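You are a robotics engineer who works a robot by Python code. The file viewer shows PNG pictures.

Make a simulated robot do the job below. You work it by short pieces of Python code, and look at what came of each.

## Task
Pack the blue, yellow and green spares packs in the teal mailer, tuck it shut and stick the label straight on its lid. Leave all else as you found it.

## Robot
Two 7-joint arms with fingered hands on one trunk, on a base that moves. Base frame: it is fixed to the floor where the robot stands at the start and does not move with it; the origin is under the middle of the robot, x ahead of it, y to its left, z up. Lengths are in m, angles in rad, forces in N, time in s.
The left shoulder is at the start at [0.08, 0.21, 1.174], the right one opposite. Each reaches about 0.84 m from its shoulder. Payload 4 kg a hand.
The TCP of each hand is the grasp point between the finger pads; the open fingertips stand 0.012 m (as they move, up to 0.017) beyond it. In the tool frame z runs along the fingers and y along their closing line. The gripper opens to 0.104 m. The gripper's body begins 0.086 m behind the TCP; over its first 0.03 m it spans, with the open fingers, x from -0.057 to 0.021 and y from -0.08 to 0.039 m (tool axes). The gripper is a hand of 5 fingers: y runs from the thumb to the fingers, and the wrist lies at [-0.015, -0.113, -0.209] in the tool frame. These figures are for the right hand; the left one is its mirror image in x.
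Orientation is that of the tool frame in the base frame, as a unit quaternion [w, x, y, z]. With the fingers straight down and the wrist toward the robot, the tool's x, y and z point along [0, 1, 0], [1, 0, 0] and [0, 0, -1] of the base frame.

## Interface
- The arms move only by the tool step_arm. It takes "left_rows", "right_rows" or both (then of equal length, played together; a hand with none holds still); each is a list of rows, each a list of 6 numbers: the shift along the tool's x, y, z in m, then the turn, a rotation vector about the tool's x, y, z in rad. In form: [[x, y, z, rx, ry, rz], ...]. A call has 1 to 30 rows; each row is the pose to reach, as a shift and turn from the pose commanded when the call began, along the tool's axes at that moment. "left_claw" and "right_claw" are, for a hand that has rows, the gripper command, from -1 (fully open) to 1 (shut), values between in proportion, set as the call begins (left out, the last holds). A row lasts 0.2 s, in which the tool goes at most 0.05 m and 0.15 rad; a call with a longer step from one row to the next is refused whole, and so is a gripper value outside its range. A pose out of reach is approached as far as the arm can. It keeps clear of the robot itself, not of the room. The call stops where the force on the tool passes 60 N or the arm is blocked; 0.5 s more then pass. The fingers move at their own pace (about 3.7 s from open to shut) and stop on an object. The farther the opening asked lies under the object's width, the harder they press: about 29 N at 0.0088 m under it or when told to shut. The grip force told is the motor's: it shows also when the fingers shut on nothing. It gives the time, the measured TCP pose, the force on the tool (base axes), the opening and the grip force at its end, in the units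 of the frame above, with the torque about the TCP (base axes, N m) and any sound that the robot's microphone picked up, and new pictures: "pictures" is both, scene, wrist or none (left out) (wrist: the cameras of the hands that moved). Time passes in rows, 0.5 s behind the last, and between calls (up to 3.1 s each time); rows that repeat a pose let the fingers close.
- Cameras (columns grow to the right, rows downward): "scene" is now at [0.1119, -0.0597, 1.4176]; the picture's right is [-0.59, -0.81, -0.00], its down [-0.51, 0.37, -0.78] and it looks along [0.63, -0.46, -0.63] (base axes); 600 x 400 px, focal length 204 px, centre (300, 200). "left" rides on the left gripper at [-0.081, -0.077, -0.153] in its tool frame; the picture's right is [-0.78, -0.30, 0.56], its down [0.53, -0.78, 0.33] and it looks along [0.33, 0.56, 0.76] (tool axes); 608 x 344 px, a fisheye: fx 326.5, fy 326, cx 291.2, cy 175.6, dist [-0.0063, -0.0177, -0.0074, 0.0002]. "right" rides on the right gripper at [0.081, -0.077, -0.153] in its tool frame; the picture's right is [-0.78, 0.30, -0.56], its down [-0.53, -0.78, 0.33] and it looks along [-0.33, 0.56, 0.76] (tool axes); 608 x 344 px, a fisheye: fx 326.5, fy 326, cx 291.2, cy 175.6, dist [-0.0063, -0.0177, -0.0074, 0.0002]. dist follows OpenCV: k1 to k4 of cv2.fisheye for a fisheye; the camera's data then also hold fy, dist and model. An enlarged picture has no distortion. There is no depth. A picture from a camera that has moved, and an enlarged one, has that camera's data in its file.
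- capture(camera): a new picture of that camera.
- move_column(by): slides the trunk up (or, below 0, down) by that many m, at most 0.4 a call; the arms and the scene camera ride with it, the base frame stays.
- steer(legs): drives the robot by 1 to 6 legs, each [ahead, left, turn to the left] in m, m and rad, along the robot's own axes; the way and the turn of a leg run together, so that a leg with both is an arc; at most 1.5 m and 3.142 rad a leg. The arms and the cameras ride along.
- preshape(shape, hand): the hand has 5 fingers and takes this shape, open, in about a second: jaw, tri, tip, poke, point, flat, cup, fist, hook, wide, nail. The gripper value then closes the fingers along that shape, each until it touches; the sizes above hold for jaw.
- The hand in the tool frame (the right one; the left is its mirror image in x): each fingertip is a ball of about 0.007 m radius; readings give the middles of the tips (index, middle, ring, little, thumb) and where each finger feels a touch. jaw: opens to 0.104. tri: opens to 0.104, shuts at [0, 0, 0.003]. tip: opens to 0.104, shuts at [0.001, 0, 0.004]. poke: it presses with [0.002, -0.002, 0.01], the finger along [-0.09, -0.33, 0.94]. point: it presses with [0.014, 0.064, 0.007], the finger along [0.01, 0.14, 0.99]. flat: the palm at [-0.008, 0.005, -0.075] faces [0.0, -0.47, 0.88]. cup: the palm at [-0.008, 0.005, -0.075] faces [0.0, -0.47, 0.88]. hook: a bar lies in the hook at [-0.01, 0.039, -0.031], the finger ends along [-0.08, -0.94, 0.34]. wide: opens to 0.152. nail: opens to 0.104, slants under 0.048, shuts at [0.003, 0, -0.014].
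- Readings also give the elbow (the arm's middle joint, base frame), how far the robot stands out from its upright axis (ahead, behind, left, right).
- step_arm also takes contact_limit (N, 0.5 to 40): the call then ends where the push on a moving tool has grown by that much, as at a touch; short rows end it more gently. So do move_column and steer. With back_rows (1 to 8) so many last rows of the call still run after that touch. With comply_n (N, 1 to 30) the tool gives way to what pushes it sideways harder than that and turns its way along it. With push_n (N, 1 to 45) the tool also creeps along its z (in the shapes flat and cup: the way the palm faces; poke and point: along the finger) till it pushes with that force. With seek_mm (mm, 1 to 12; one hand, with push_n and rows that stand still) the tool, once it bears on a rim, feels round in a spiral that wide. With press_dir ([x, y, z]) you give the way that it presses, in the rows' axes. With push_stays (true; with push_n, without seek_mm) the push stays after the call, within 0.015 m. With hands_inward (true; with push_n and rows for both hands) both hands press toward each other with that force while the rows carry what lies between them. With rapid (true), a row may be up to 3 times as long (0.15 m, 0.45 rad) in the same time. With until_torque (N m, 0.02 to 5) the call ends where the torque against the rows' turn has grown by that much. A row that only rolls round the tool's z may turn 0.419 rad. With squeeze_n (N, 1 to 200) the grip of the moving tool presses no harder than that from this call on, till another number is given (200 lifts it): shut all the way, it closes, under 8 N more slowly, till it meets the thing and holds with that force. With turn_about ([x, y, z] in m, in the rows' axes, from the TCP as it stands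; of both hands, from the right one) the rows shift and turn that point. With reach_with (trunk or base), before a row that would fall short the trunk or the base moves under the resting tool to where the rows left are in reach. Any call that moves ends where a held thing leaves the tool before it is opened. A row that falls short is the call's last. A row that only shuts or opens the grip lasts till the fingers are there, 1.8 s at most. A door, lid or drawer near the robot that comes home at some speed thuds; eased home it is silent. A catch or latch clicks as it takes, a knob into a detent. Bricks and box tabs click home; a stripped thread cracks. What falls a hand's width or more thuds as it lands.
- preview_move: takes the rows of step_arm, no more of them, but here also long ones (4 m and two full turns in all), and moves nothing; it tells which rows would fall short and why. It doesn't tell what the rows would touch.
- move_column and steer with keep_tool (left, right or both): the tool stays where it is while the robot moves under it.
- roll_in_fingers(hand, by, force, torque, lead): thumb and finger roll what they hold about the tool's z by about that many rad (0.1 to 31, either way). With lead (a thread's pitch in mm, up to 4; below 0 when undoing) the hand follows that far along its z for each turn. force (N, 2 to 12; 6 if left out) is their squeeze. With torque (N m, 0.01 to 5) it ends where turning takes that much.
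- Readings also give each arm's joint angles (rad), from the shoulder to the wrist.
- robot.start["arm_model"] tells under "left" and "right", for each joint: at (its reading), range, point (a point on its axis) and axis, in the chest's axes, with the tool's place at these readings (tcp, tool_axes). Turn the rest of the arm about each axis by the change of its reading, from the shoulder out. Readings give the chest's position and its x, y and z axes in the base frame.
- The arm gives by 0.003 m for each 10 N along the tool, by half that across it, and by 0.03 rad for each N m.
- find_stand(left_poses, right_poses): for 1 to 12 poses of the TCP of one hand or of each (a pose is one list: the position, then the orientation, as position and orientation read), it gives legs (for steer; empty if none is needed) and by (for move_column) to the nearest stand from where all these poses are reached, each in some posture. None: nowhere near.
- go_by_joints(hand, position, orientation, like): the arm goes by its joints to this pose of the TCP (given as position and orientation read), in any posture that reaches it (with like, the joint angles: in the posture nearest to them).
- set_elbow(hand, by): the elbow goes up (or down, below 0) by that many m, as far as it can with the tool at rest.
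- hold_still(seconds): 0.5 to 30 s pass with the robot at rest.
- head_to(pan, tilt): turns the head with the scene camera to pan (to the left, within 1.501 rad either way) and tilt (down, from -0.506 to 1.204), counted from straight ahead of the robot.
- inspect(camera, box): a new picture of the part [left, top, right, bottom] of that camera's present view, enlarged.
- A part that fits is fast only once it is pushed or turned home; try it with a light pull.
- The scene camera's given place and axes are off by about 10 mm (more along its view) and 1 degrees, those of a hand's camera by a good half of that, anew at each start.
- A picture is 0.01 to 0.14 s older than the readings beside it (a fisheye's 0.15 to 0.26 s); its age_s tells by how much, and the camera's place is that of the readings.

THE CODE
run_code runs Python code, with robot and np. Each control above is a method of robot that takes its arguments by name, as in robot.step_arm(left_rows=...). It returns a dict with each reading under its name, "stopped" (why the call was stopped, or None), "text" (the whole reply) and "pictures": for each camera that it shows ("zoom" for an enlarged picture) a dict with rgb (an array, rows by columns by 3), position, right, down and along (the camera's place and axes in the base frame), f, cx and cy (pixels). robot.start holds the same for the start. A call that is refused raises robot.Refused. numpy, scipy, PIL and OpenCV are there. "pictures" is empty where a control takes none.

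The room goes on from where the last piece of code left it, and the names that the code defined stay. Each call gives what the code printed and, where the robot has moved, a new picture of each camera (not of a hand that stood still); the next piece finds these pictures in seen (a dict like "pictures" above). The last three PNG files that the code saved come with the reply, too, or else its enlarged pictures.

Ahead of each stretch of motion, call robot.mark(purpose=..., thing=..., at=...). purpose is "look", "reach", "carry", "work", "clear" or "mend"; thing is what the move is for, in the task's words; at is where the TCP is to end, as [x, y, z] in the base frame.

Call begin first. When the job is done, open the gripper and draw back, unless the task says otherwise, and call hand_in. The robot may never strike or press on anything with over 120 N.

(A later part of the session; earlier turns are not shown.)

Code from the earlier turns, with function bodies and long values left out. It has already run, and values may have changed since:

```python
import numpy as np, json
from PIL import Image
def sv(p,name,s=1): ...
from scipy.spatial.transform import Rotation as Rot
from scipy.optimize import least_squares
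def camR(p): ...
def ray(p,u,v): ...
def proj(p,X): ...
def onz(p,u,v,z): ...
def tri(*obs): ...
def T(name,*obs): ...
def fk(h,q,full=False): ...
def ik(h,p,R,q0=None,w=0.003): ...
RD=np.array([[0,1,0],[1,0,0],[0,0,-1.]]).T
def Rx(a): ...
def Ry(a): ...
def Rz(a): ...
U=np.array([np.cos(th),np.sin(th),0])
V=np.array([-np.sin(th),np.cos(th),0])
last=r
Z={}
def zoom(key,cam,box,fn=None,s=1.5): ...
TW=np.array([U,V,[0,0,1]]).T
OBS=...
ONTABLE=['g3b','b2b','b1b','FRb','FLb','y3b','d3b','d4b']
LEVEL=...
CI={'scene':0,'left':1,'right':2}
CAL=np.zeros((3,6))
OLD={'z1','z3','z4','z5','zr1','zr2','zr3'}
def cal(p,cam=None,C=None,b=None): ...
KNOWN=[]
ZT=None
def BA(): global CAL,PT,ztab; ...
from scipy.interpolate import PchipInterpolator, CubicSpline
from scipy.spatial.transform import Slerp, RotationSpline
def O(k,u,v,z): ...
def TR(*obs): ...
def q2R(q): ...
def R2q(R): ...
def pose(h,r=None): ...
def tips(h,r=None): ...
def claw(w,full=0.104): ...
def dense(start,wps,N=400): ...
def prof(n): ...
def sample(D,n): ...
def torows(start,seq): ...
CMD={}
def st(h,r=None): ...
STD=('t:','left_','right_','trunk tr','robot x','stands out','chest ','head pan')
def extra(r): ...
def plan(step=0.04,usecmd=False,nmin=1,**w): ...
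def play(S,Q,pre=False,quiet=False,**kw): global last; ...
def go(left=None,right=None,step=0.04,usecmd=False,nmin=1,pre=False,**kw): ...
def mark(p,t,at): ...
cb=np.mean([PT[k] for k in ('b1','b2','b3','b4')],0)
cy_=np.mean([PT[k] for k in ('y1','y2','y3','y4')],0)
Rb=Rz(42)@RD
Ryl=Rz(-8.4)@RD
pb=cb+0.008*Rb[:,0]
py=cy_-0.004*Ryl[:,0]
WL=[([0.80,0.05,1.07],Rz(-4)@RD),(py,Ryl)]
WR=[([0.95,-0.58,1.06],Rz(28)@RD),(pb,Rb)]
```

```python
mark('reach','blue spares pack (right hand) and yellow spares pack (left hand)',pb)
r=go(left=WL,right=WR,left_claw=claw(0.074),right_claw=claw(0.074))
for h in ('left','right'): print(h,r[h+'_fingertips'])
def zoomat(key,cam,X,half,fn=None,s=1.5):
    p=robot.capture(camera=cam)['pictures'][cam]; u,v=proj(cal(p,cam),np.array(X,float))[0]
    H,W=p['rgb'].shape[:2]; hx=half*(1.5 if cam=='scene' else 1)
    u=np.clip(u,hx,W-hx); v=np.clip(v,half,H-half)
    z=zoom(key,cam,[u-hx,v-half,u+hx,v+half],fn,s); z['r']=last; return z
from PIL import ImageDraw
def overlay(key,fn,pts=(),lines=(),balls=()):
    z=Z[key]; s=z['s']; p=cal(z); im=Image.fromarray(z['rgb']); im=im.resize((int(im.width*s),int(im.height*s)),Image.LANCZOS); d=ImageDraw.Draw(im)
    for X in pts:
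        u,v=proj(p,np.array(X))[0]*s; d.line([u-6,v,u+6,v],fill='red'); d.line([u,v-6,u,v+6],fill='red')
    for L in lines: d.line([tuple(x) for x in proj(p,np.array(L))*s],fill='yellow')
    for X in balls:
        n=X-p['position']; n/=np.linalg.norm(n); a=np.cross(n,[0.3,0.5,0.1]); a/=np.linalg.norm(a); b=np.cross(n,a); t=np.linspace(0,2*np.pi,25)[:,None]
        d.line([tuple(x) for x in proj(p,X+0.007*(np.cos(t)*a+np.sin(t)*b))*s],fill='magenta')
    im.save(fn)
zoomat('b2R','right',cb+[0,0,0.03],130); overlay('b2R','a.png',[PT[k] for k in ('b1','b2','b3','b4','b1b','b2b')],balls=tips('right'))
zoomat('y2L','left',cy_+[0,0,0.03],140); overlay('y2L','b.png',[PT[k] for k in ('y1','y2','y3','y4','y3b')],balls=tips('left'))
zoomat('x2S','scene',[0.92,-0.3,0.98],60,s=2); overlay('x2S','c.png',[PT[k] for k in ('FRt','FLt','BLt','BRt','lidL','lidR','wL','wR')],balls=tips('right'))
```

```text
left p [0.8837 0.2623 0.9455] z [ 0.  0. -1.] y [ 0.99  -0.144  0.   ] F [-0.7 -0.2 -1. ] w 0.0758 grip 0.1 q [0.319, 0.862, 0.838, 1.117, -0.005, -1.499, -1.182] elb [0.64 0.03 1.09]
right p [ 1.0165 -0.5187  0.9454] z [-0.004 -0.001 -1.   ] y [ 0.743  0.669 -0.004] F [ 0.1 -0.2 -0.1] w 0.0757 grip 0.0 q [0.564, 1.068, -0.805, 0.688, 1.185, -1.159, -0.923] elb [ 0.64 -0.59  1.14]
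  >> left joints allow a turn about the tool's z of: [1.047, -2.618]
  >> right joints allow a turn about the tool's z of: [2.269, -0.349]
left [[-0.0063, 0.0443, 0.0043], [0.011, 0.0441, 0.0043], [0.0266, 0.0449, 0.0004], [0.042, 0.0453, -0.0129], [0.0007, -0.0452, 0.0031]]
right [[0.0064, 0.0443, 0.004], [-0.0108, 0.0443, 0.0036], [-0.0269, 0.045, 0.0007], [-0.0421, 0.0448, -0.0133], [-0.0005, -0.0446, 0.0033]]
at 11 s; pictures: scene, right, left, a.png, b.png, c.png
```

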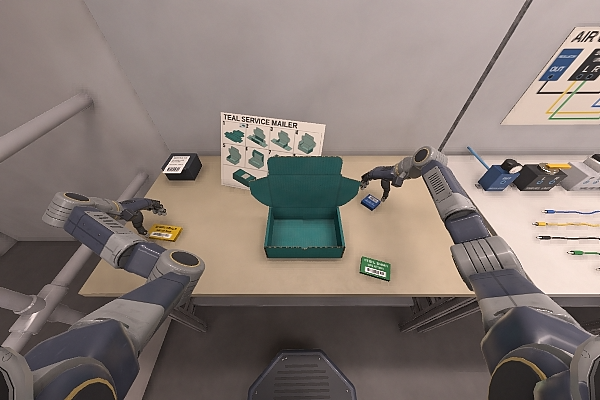

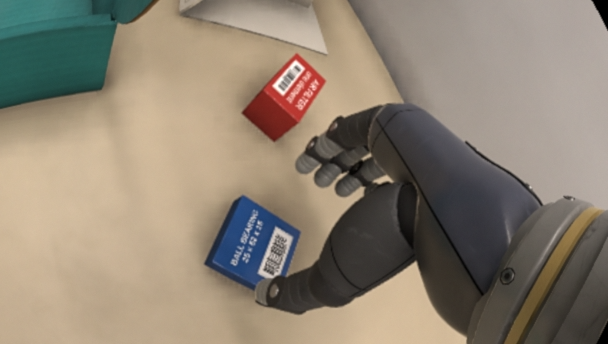

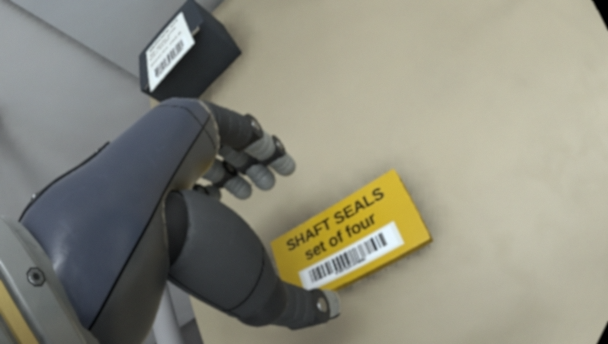

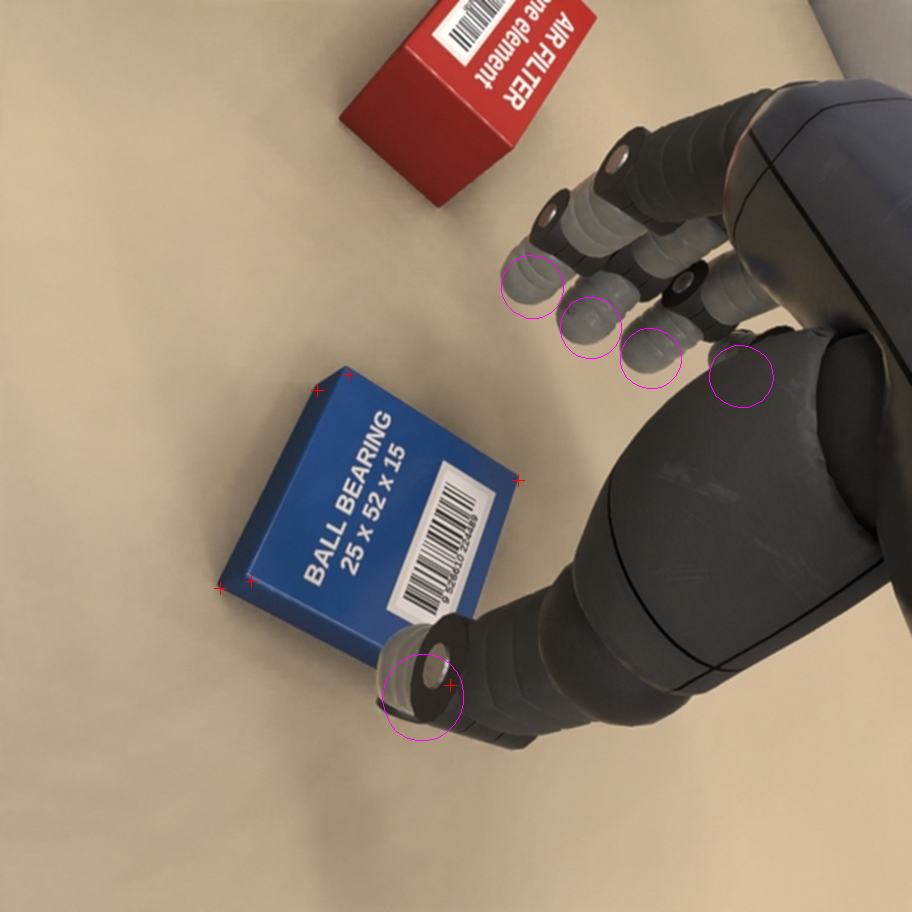

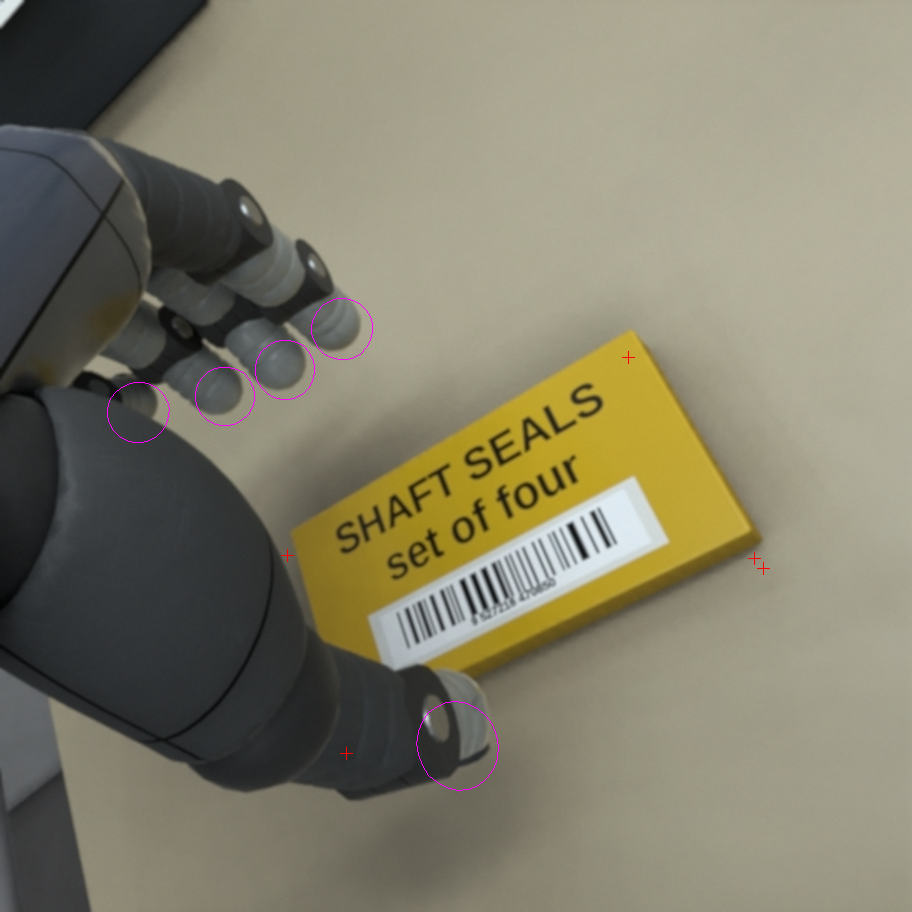

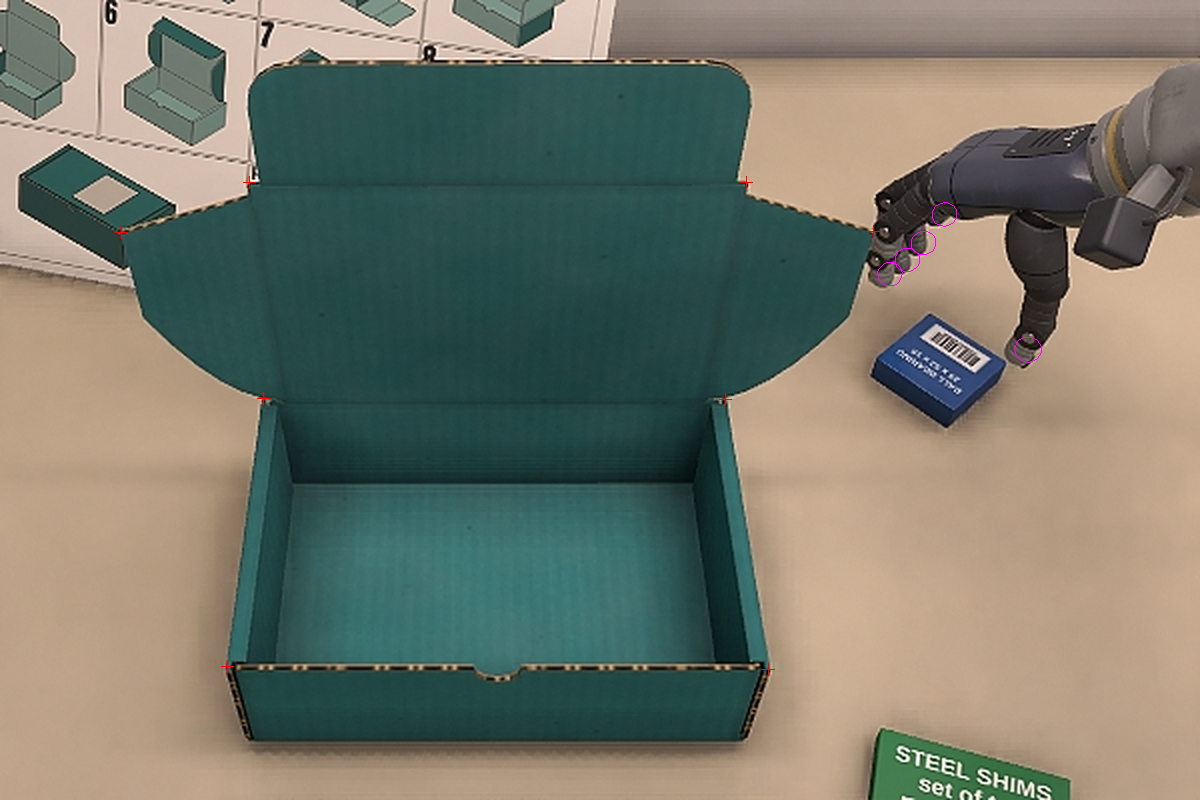

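```python
def add(k,**kw):
    for n,(u,v) in kw.items(): OBS.setdefault(n,[]).append((k,u,v))
add('b2R',b1=(346,366),b2=(247,576),b4=(517,475),b1b=(315,386),b2b=(217,585))
add('y2L',y2=(632,330),y1=(291,531),y3=(753,528),y3b=(762,541))
add('x2S',FRt=(768,668),FLt=(227,666),FLb=(247,740),FRb=(747,739),BLt=(261,399),BRt=(727,399),lidL=(247,183),lidR=(747,183),wL=(123,232),wR2=(850,315),BLin=(292,484),fspot=(469,528),spot1=(620,96),lspot=(611,259),b1=(875,359),b2=(954,409),b3=(1005,363),b4=(930,314),g1=(881,729),g2=(1070,779))
tr,tl=tips('right'),tips('left')
KNOWN+= [('b2R',529,276,tr[0]),('b2R',586,316,tr[1]),('b2R',648,346,tr[2]),('y2L',333,323,tl[0]),('y2L',279,364,tl[1]),('y2L',217,389,tl[2]),('x2S',882,274,tr[0]),('x2S',1019,351,tr[4])]
BA()
for n,x in PT.items(): print(n,x,end='; ')
zoom('d2L','left',[130,0,250,120]); overlay('d2L','a.png',[PT[k] for k in ('L1','L2','L3','L4','d3b','d4b')])
zoomat('hS','scene',pose('right')[0]+[-0.03,-0.03,0.1],38,'b.png',2)
zoom('s7','scene',[250,135,325,185],'c.png',2)
```

```text
res lspot x2S 3.1
res FLt z5 1.7
[[-0.0001 -0.0002  0.0054  0.0059  0.0057  0.0153]
 [-0.0014  0.005   0.0063 -0.0021 -0.0045  0.0004]
 [-0.0017  0.0067 -0.0072  0.0066  0.0018 -0.0024]] [-0.0008  0.0006  0.0001  0.8796] 26.116941316910605
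g1 [ 0.7795 -0.4383  0.8916]; g2 [ 0.7517 -0.5227  0.8918]; g3 [ 0.7008 -0.5059  0.8916]; g4 [ 0.7283 -0.4213  0.8917]; g3b [ 0.7002 -0.5059  0.8795]; gl1 [ 0.7449 -0.4405  0.8918]; gl2 [ 0.725  -0.5005  0.892 ]; gl3 [ 0.7092 -0.4952  0.892 ]; gl4 [ 0.7289 -0.4353  0.8919]; b1 [ 1.0187 -0.4854  0.8953]; b2 [ 0.9773 -0.5225  0.8955]; b3 [ 1.0139 -0.5632  0.8954]; b4 [ 1.0553 -0.5265  0.8954]; b2b [ 0.9765 -0.5222  0.8794]; b1b [ 1.0178 -0.4855  0.8791]; FRt [ 0.779  -0.3729  0.9535]; FRb [ 0.7793 -0.3724  0.881 ]; FRti [ 0.7839 -0.3649  0.9531]; BRt [ 0.9396 -0.3751  0.9537]; BRti [ 0.9363 -0.3672  0.9534]; BLin [ 0.9381 -0.1353  0.8855]; BLt [ 0.9437 -0.126   0.9538]; FLb [ 0.7842 -0.124   0.8796]; FLt [ 0.7843 -0.1236  0.9538]; fspot [ 0.9082 -0.2367  0.8818]; lspot [ 0.9366 -0.302   1.0646]; spot1 [ 0.938  -0.3022  1.1586]; spot2 [ 0.9377 -0.2732  1.1277]; lidL [ 0.9424 -0.138   1.1088]; lidR [ 0.9389 -0.3634  1.1084]; wL [ 0.9426 -0.0749  1.0792]; wR [ 0.9375 -0.4266  1.0789]; wR0 [ 0.9384 -0.3643  1.1014]; wR2 [ 0.9373 -0.4271  1.0222]; shTL [1.2774 0.0736 1.1449]; y1 [0.9207 0.3091 0.8926]; y2 [0.9028 0.2004 0.8926]; y3 [0.8491 0.2084 0.8925]; y4 [0.8659 0.3171 0.8924]; y3b [0.8491 0.2093 0.8794]; L1 [1.2502 0.3395 0.955 ]; L2 [1.2483 0.263  0.9552]; L3 [1.1354 0.2652 0.9532]; L4 [1.1368 0.3419 0.9532]; d3b [1.1684 0.2442 0.8796]; d4b [1.1711 0.3624 0.8796];
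at 11 s; pictures: a.png, b.png, c.png
```

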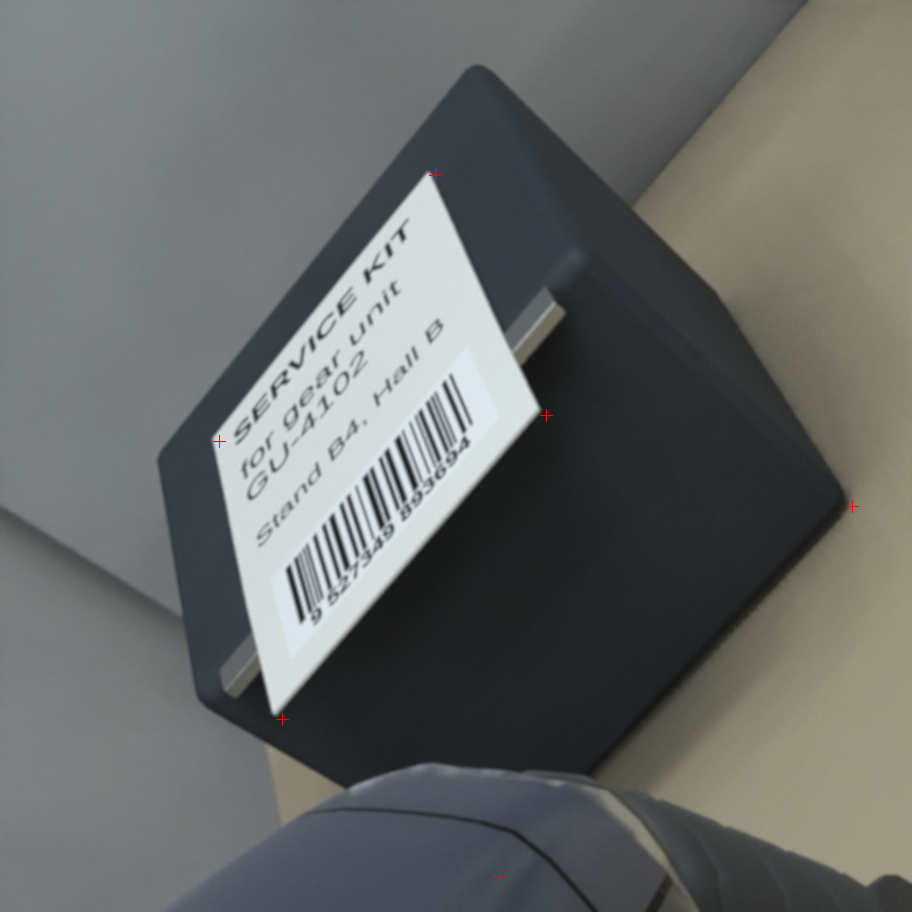

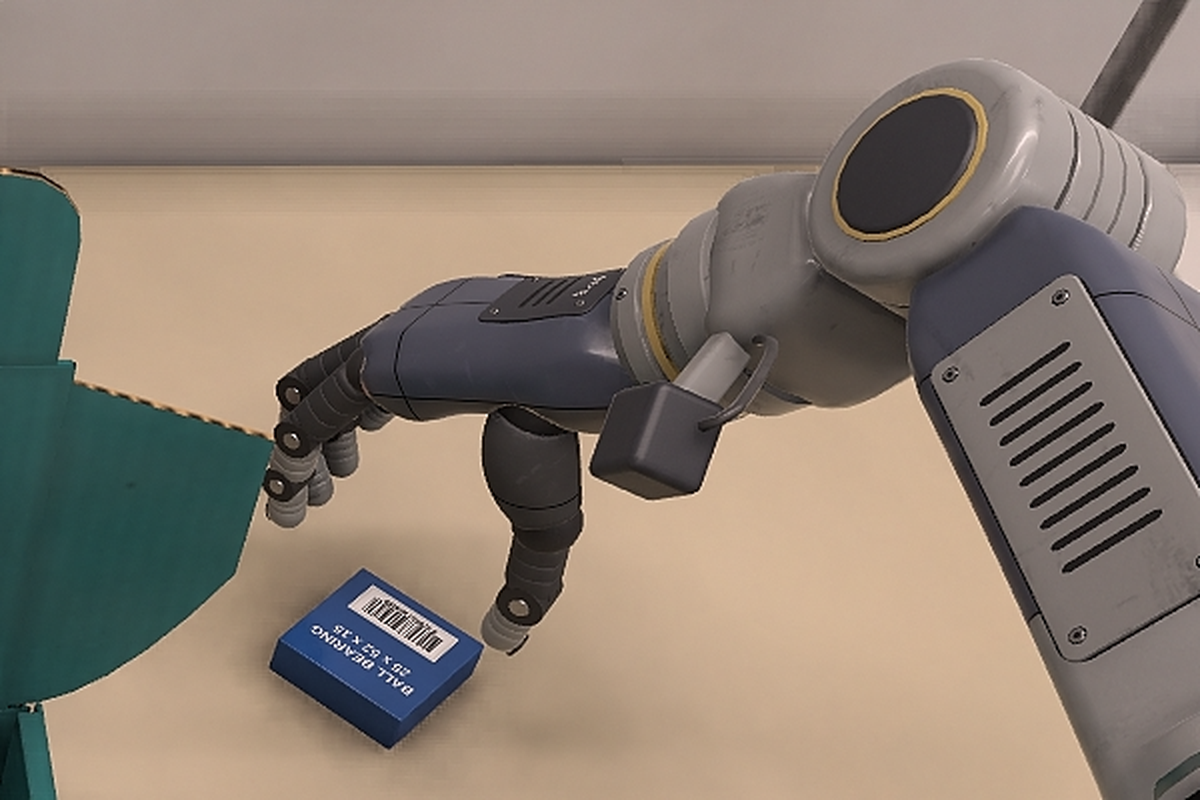

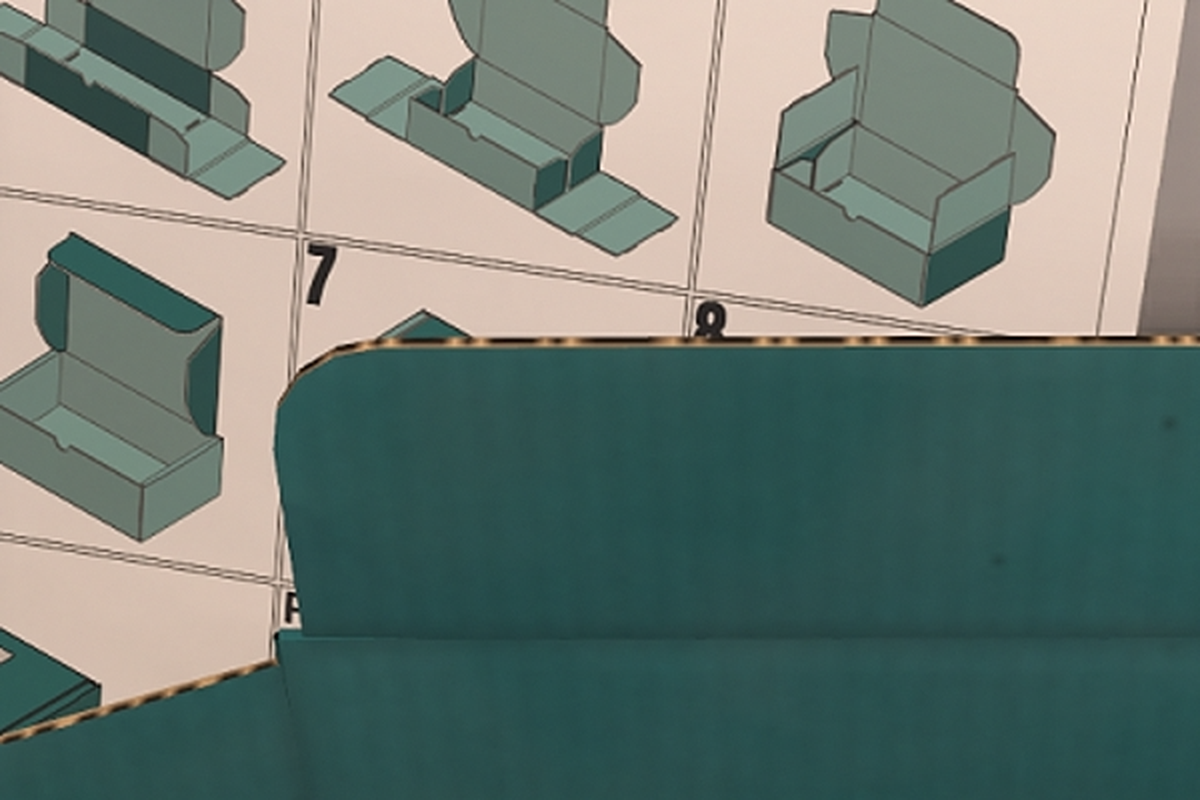

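```python
add('d2L',L1=(212,440),L2=(429,172),L3=(541,409),L4=(274,716),d3b=(846,503))
def cen(c): return np.mean([PT[c+str(i)] for i in (1,2,3,4)],0)
cb,cy_,cg=cen('b'),cen('y'),cen('g')
Ryl=Rz(-8.7)@RD; Rg=Rz(-18.2)@RD
pb=cb+0.008*Rb[:,0]; py=cy_-0.004*Ryl[:,0]
def atz(p,z): return np.array([p[0],p[1],z])
mark('reach','blue spares pack (right hand) and yellow spares pack (left hand)',atz(pb,0.891))
go(left=[(atz(py,0.912),Ryl)],right=[(atz(pb,0.912),Rb)],step=0.02)
r=go(left=[(atz(py,0.8905),Ryl)],right=[(atz(pb,0.8905),Rb)],step=0.004,contact_limit=3)
print(r['text'])
```

```text
left p [0.8848 0.2544 0.9121] z [-0.002 -0.003 -1.   ] y [ 0.988 -0.155 -0.002] F [ 0.8 -1.3  0. ] w 0.0758 grip 0.0 q [0.311, 0.812, 0.848, 1.075, 0.024, -1.426, -1.208] elb [0.63 0.03 1.08]
right p [ 1.0115 -0.5182  0.9112] z [ 0.002  0.002 -1.   ] y [0.742 0.671 0.003] F [-0.   0.9  1.1] w 0.0757 grip 0.1 q [0.553, 1.018, -0.792, 0.646, 1.182, -1.1, -0.988] elb [ 0.63 -0.58  1.13]
  >> left joints allow a turn about the tool's z of: [0.873, -2.618]
  >> right joints allow a turn about the tool's z of: [2.269, -0.349]
left p [0.8842 0.2553 0.8926] z [ 0.005  0.006 -1.   ] y [ 0.988 -0.155  0.004] F [-1.  -0.5  1.7] w 0.0757 grip 0.1 q [0.304, 0.789, 0.881, 1.042, 0.033, -1.367, -1.246] elb [0.63 0.02 1.08]
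right p [ 1.0127 -0.5176  0.8915] z [ 0.004  0.001 -1.   ] y [0.743 0.669 0.004] F [ 0.3 -0.1  0. ] w 0.0757 grip 0.0 q [0.529, 1.005, -0.78, 0.583, 1.192, -1.061, -1.038] elb [ 0.63 -0.58  1.12]
STOPPED stopped in row 8 (left hand): the force on the tool changed by as much as was asked; the commanded pose now lies on the row's line, as far along as the tool got
  >> left_touch: [-, [0.0069, 0.0438, 0.0113], -, -, [-0.0046, -0.0512, 0.0113]]
  >> left joints allow a turn about the tool's z of: [0.873, -2.618]
  >> right joints allow a turn about the tool's z of: [2.269, -0.349]
  >> stopped in row 8 (left hand): the force on the tool changed by as much as was asked; the commanded pose now lies on the row's line, as far along as the tool got
t: 14.5
left_position: [0.9138, -0.1092, 0.8926]
left_orientation: [0.0, 0.874, 0.486, 0.004]
left_ft_force: [-1.1, -0.1, 1.7]
left_wrist_torque: [0.0, -0.03, -0.03]
left_gripper_width: 0.0757
left_finger_force: 0.1
left_shape: jaw
left_fingertips: [[-0.0063, 0.0443, 0.0043], [0.011, 0.0441, 0.0043], [0.0266, 0.0449, 0.0004], [0.042, 0.0453, -0.0129], [0.0007, -0.0452, 0.0031]]
left_touch: [-, [0.0069, 0.0438, 0.0113], -, -, [-0.0046, -0.0512, 0.0113]]
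left_joint angles: [0.304, 0.789, 0.881, 1.042, 0.033, -1.367, -1.246]
left_elbow: [0.5854, -0.2237, 1.0764]
right_position: [0.7312, -0.8711, 0.8915]
right_orientation: [0.002, 0.58, 0.814, 0.001]
right_ft_force: [0.2, -0.2, 0.0]
right_wrist_torque: [0.02, -0.02, 0.04]
right_gripper_width: 0.0757
right_finger_force: 0.0
right_shape: jaw
right_fingertips: [[0.0064, 0.0443, 0.004], [-0.0108, 0.0443, 0.0036], [-0.0269, 0.045, 0.0007], [-0.0421, 0.0448, -0.0133], [-0.0005, -0.0446, 0.0033]]
right_joint angles: [0.529, 1.005, -0.78, 0.583, 1.192, -1.061, -1.038]
right_elbow: [0.3584, -0.7829, 1.1219]
left joints allow a turn about the tool's z of: [0.873, -2.618]
right joints allow a turn about the tool's z of: [2.269, -0.349]
trunk travel left (down, up): [-0.67, 0.17]
robot x, y, heading: [0.2323, -0.3515, -0.394]
stands out: [0.736, 0.27, 0.569, 0.429]
chest position: [0.2336, -0.3527, 1.2955]
chest axes: [[0.9223, -0.3865, -0.0029], [0.3865, 0.9223, 0.0001], [0.0027, -0.0012, 1.0]]
head pan, tilt: [0.0, 0.848]
stopped in row 8 (left hand): the force on the tool changed by as much as was asked; the commanded pose now lies on the row's line, as far along as the tool got
at 14 s; pictures: scene, right, left
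```

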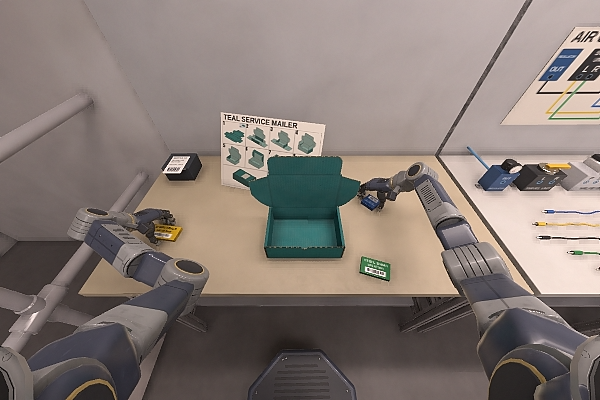

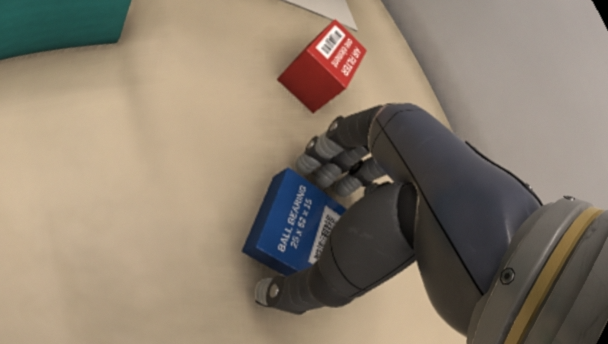

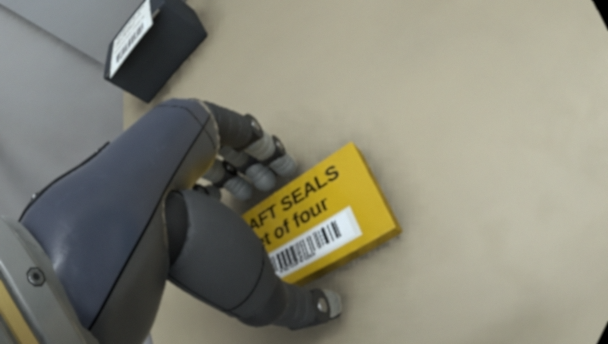

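```python
ZT=0.8803
def hold(n=3,hands=('left','right'),**kw):
    global last
    r=robot.step_arm(**{h+'_rows':[[0]*6]*n for h in hands},**kw); last=r
    for h in hands: st(h); print('   tips',r[h+'_fingertips'])
    extra(r); return r
r=robot.step_arm(left_rows=[[0,0,-0.001,0,0,0]]*6,right_rows=[[0,0,-0.001,0,0,0]]*6,left_claw=1,right_claw=1,squeeze_n=12); last=r
for h in ('left','right'): st(h); print(r[h+'_fingertips'])
extra(r)
```

```text
left p [0.8841 0.2553 0.8929] z [ 0.007  0.005 -1.   ] y [ 0.988 -0.155  0.006] F [-1.3  0.1  0.4] w 0.0493 grip 11.8 q [0.304, 0.791, 0.88, 1.044, 0.031, -1.37, -1.246] elb [0.63 0.02 1.08]
[[-0.0055, 0.0298, 0.0043], [0.0116, 0.0302, 0.003], [0.0279, 0.0294, 0.0002], [0.0435, 0.0432, -0.0121], [-0.0014, -0.0353, 0.0035]]
right p [ 1.0115 -0.5179  0.8934] z [ 0.004  0.001 -1.   ] y [0.743 0.669 0.004] F [-0.4 -0.4 -1. ] w 0.0503 grip 12.1 q [0.532, 1.004, -0.78, 0.59, 1.19, -1.063, -1.037] elb [ 0.63 -0.58  1.12]
[[0.0058, 0.03, 0.0042], [-0.0115, 0.0308, 0.0039], [-0.0289, 0.0294, -0.0007], [-0.0425, 0.0424, -0.0117], [0.0012, -0.0355, 0.0027]]
  >> left_mean force: [0.1, -0.2, 1.24]
  >> left_touch: [[-0.0047, 0.0259, 0.0044], [0.0112, 0.025, 0.0044], [0.027, 0.0243, 0.0001], -, [-0.001, -0.0307, 0.0029]]
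  >> right_mean force: [-0.06, 0.36, -0.03]
  >> right_touch: [[0.006, 0.0265, 0.004], [-0.0112, 0.0255, 0.0036], [-0.027, 0.0254, -0.0001], -, [0.0013, -0.0295, 0.003]]
  >> left joints allow a turn about the tool's z of: [0.873, -2.618]
  >> right joints allow a turn about the tool's z of: [2.269, -0.349]
at 16 s; pictures: scene, right, left
```

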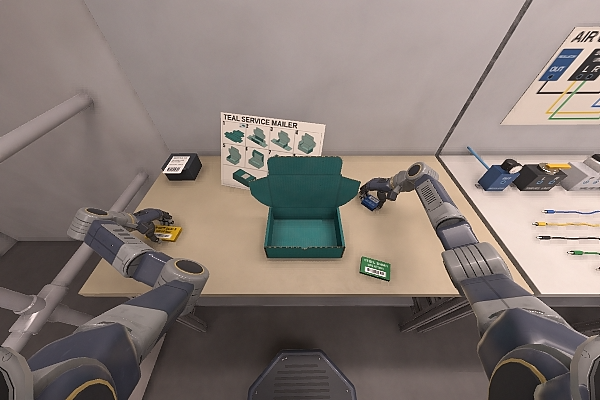

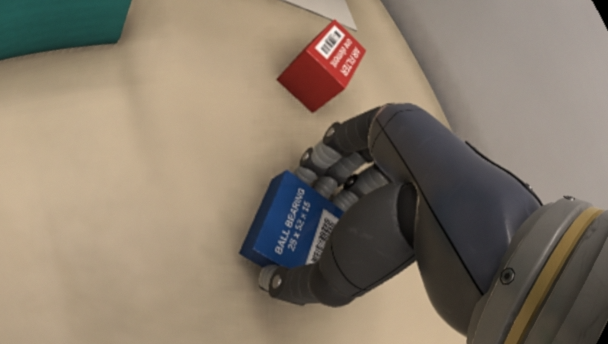

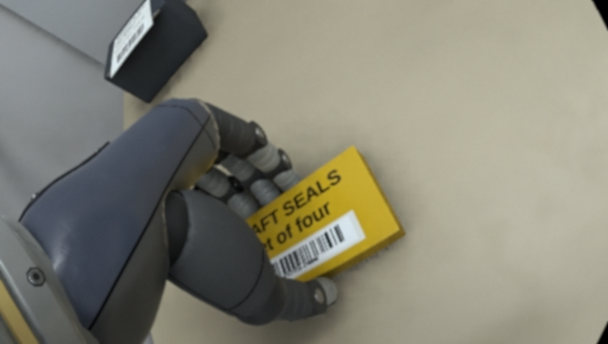

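```python
RB=Rz(-1.1)@RD
mark('carry','blue spares pack',[0.864,-0.298,0.897])
WR=[(atz(pb,0.93)+[-0.003,0,0],Rb),([0.90,-0.50,0.99],Rz(20)@RD),([0.855,-0.40,1.0],Rz(4)@RD),([0.863,-0.303,0.985],RB),([0.864,-0.298,0.94],RB)]
WL=[(atz(py,0.93),Ryl),([0.87,0.17,0.99],Rz(-5)@RD),([0.855,0.03,1.0],RB)]
r=go(left=WL,right=WR,step=0.03)
print(tips('right'))
zoomat('t','scene',[0.86,-0.3,0.95],50,'a.png',2)
```

```text
left p [0.8558 0.0289 0.9998] z [-0.003 -0.005 -1.   ] y [ 1.    -0.02  -0.003] F [-0.2 -0.2  0.1] w 0.0474 grip 12.1 q [-0.459, 0.541, 0.866, 1.843, -0.119, -1.609, -0.518] elb [ 0.55 -0.1   1.03]
right p [ 0.8651 -0.2974  0.9401] z [ 0.002 -0.004 -1.   ] y [ 1.    -0.02   0.002] F [ 0.3  0.  -1.5] w 0.0494 grip 12.5 q [0.4, 0.576, -1.105, 1.66, 0.061, -1.443, 0.792] elb [ 0.57 -0.53  1.04]
  >> left_touch: [[-0.0058, 0.0253, 0.004], [0.0101, 0.0243, 0.0033], [0.0277, 0.0237, -0.0004], -, [0.0001, -0.03, 0.0032]]
  >> right_touch: [[0.0061, 0.0268, 0.0041], [-0.0103, 0.0242, 0.0033], [-0.028, 0.0253, -0.0003], -, [-0.0005, -0.0311, 0.0033]]
  >> left joints allow a turn about the tool's z of: [3.316, -3.491]
  >> right joints allow a turn about the tool's z of: [1.047, -3.491]
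[[ 0.8954 -0.2919  0.9359]
 [ 0.8949 -0.309   0.9353]
 [ 0.8939 -0.3269  0.941 ]
 [ 0.9066 -0.3407  0.9521]
 [ 0.8292 -0.2968  0.937 ]]
at 20 s; pictures: scene, right, left, a.png
```

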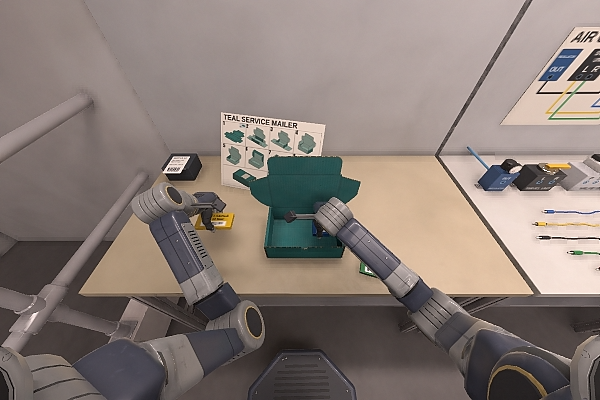

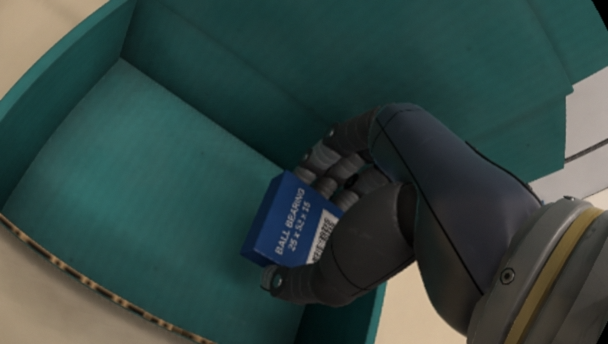

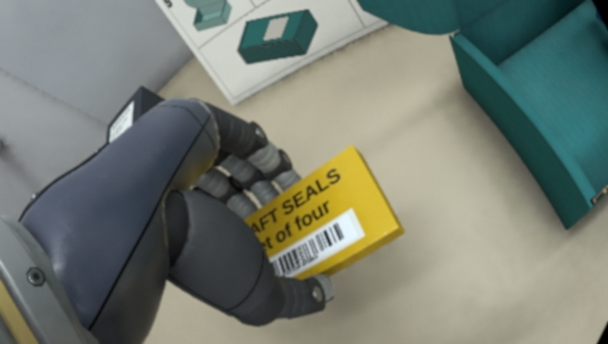

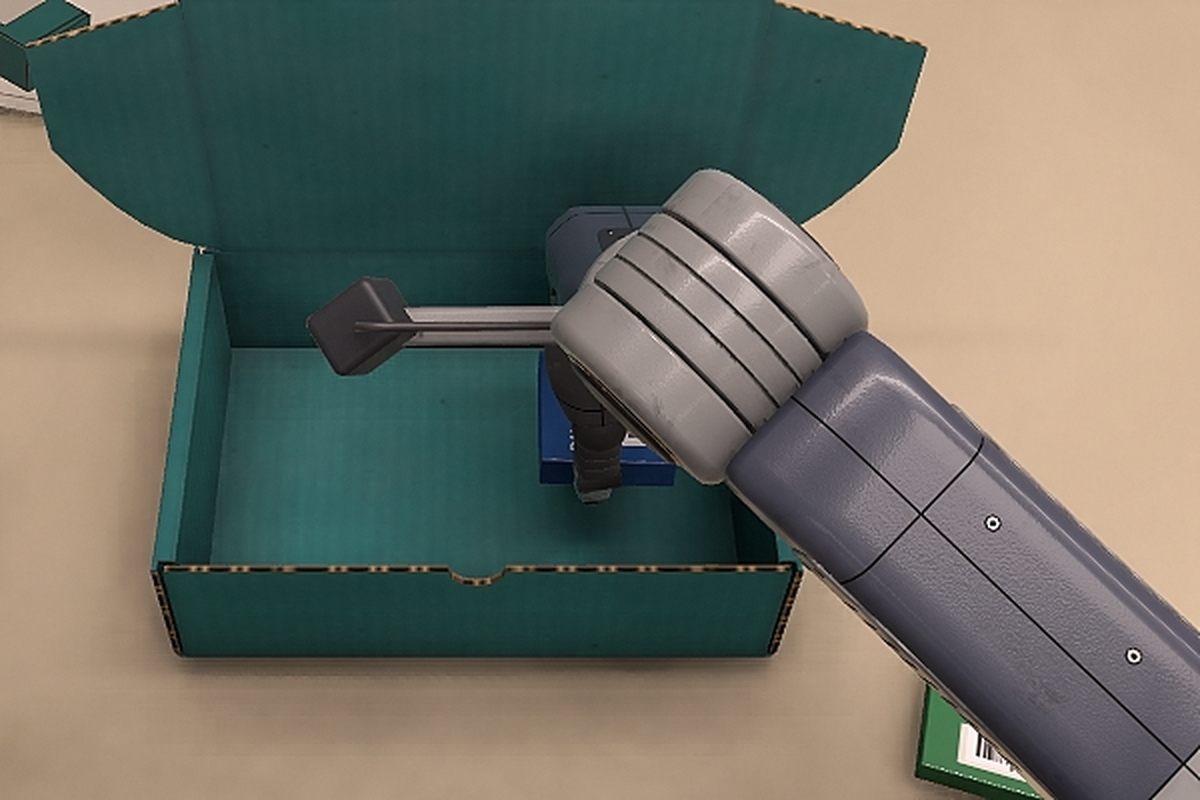

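```python
mark('carry','blue spares pack',[0.865,-0.298,0.896])
r=go(right=[([0.865,-0.298,0.8955],RB)],step=0.006,contact_limit=4)
if pose('right')[0][2]<0.9:
    mark('clear','blue spares pack',[0.865,-0.298,0.896])
    r=hold(1,('right',),right_claw=claw(0.07))
```

```text
right p [ 0.8656 -0.2976  0.8968] z [ 0.001  0.004 -1.   ] y [ 1.   -0.02  0.  ] F [-0.4  0.5  1.3] w 0.0492 grip 12.0 q [0.435, 0.49, -1.134, 1.58, 0.0, -1.306, 0.789] elb [ 0.54 -0.52  1.03]
  >> left_touch: [[-0.0056, 0.0258, 0.0041], [0.0109, 0.0233, 0.0046], [0.0283, 0.0236, 0.0001], -, [-0.0001, -0.0299, 0.0032]]
  >> right_touch: [[0.0054, 0.025, 0.004], [-0.0114, 0.0245, 0.0038], [-0.0277, 0.0252, -0.001], -, [-0.0005, -0.0308, 0.0024]]
  >> right joints allow a turn about the tool's z of: [2.618, -2.967]
right p [ 0.8656 -0.2975  0.8963] z [-0.001  0.003 -1.   ] y [ 1.    -0.02  -0.001] F [ 0.  -0.6  0.9] w 0.071 grip 0.1 q [0.433, 0.49, -1.133, 1.58, 0.002, -1.307, 0.789] elb [ 0.54 -0.52  1.03]
   tips [[0.0052, 0.0418, 0.0039], [-0.0113, 0.0416, 0.0042], [-0.0265, 0.0417, 0.0002], [-0.0421, 0.0452, -0.0127], [0.0004, -0.0428, 0.0032]]
  >> left_mean force: [0.07, 0.22, -0.53]
  >> left_touch: [[-0.007, 0.0252, 0.0045], [0.0111, 0.0242, 0.0035], [0.0287, 0.0246, -0.0002], -, [-0.0002, -0.0301, 0.0031]]
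  >> right_mean force: [-0.1, -0.22, 0.6]
  >> right joints allow a turn about the tool's z of: [2.618, -2.967]
at 24 s; pictures: scene, right
```

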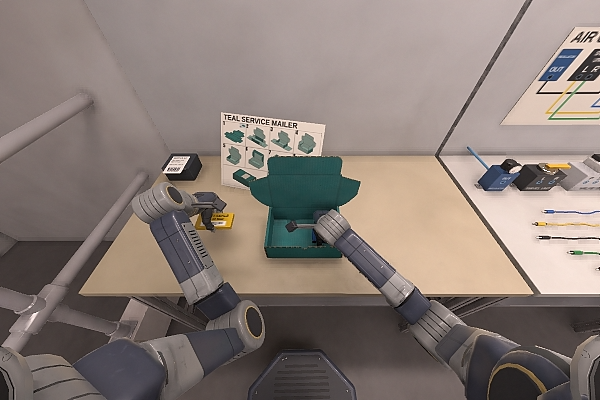

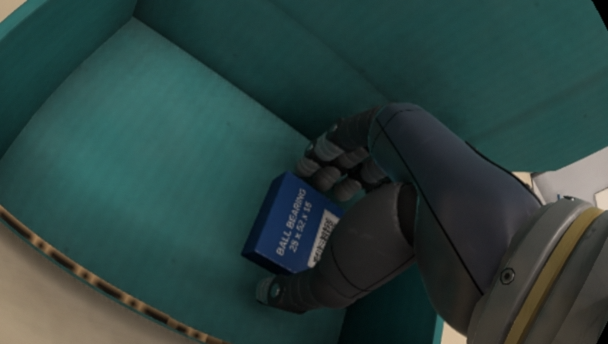

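```python
pg=cg+0.004*Rg[:,0]+0.002*Rg[:,1]
WR=[([0.862,-0.299,0.975],RB),([0.81,-0.39,1.0],Rz(-9)@RD),(atz(pg,0.965)+[0.003,0.004,0],Rg),(atz(pg,0.915),Rg)]
WL=[([0.858,-0.12,1.003],RB),([0.865,-0.218,0.985],RB),([0.866,-0.221,0.93],RB)]
S,Q=plan(0.03,right=WR); S2,Q2=plan(0.035,left=WL)
n=len(Q['right']); m=len(Q2['left']); print(n,m)
d=max(5,n-m); Q['left']=[S2['left']]*d+Q2['left']; Q['right']+= [Q['right'][-1]]*(len(Q['left'])-n); S.update(S2)
def camp(h,x): return x[0]+x[1]@np.array([0.081 if h=='right' else -0.081,-0.077,-0.153])
gap=min(np.linalg.norm(camp('left',a)-camp('right',b)) for a,b in zip(Q['left'],Q['right'])); print('cam gap',gap)
r=play(S,Q,pre=True)
if gap>0.09 and 'every row is in reach' in r['text']:
    mark('carry','yellow spares pack (left hand), while the right hand reaches for the green pack',[0.866,-0.221,0.896])
    r=play(S,Q)
    zoomat('g3R','right',cg+[0,0,0.01],140); overlay('g3R','a.png',[PT[k] for k in ('g1','g2','g3','g4')],balls=tips('right'))
    zoomat('t','left',[0.865,-0.27,0.9],150,'b.png')
```

```text
14 11
cam gap 0.11509821557241395
16 rows; every row is in reach
left fingertips at the last pose, as now bent (base frame): [[0.735, -0.558, 0.927], [0.742, -0.542, 0.927], [0.749, -0.527, 0.931], [0.768, -0.519, 0.943], [0.679, -0.526, 0.927]]
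right fingertips at the last pose, as now bent (base frame): [[0.536, -0.745, 0.91], [0.525, -0.757, 0.91], [0.515, -0.769, 0.914], [0.507, -0.783, 0.927], [0.468, -0.693, 0.911]]
right p [ 0.7413 -0.4702  0.9146] z [ 0.  0. -1.] y [ 0.951 -0.31   0.   ] F [-1.2 -0.3  0. ] w 0.0711 grip 0.0 q [1.182, -0.375, -0.923, 2.108, -0.269, -1.215, -0.066] elb [ 0.37 -0.34  1.02]
left p [ 0.8649 -0.2225  0.9306] z [ 0.001 -0.003 -1.   ] y [ 1.    -0.02   0.001] F [-0.8 -0.5 -0.3] w 0.0475 grip 12.2 q [-0.995, 0.468, 0.654, 1.553, -0.463, -1.292, 0.262] elb [ 0.48 -0.13  1.02]
  >> left_touch: [[-0.0065, 0.0235, 0.004], [0.0107, 0.0237, 0.0043], [0.0278, 0.0232, 0.0002], -, [-0.0008, -0.0296, 0.0025]]
  >> left joints allow a turn about the tool's z of: [2.793, -2.269]
  >> right joints allow a turn about the tool's z of: [1.396, -4.189]
at 28 s; pictures: scene, right, left, a.png, b.png
```

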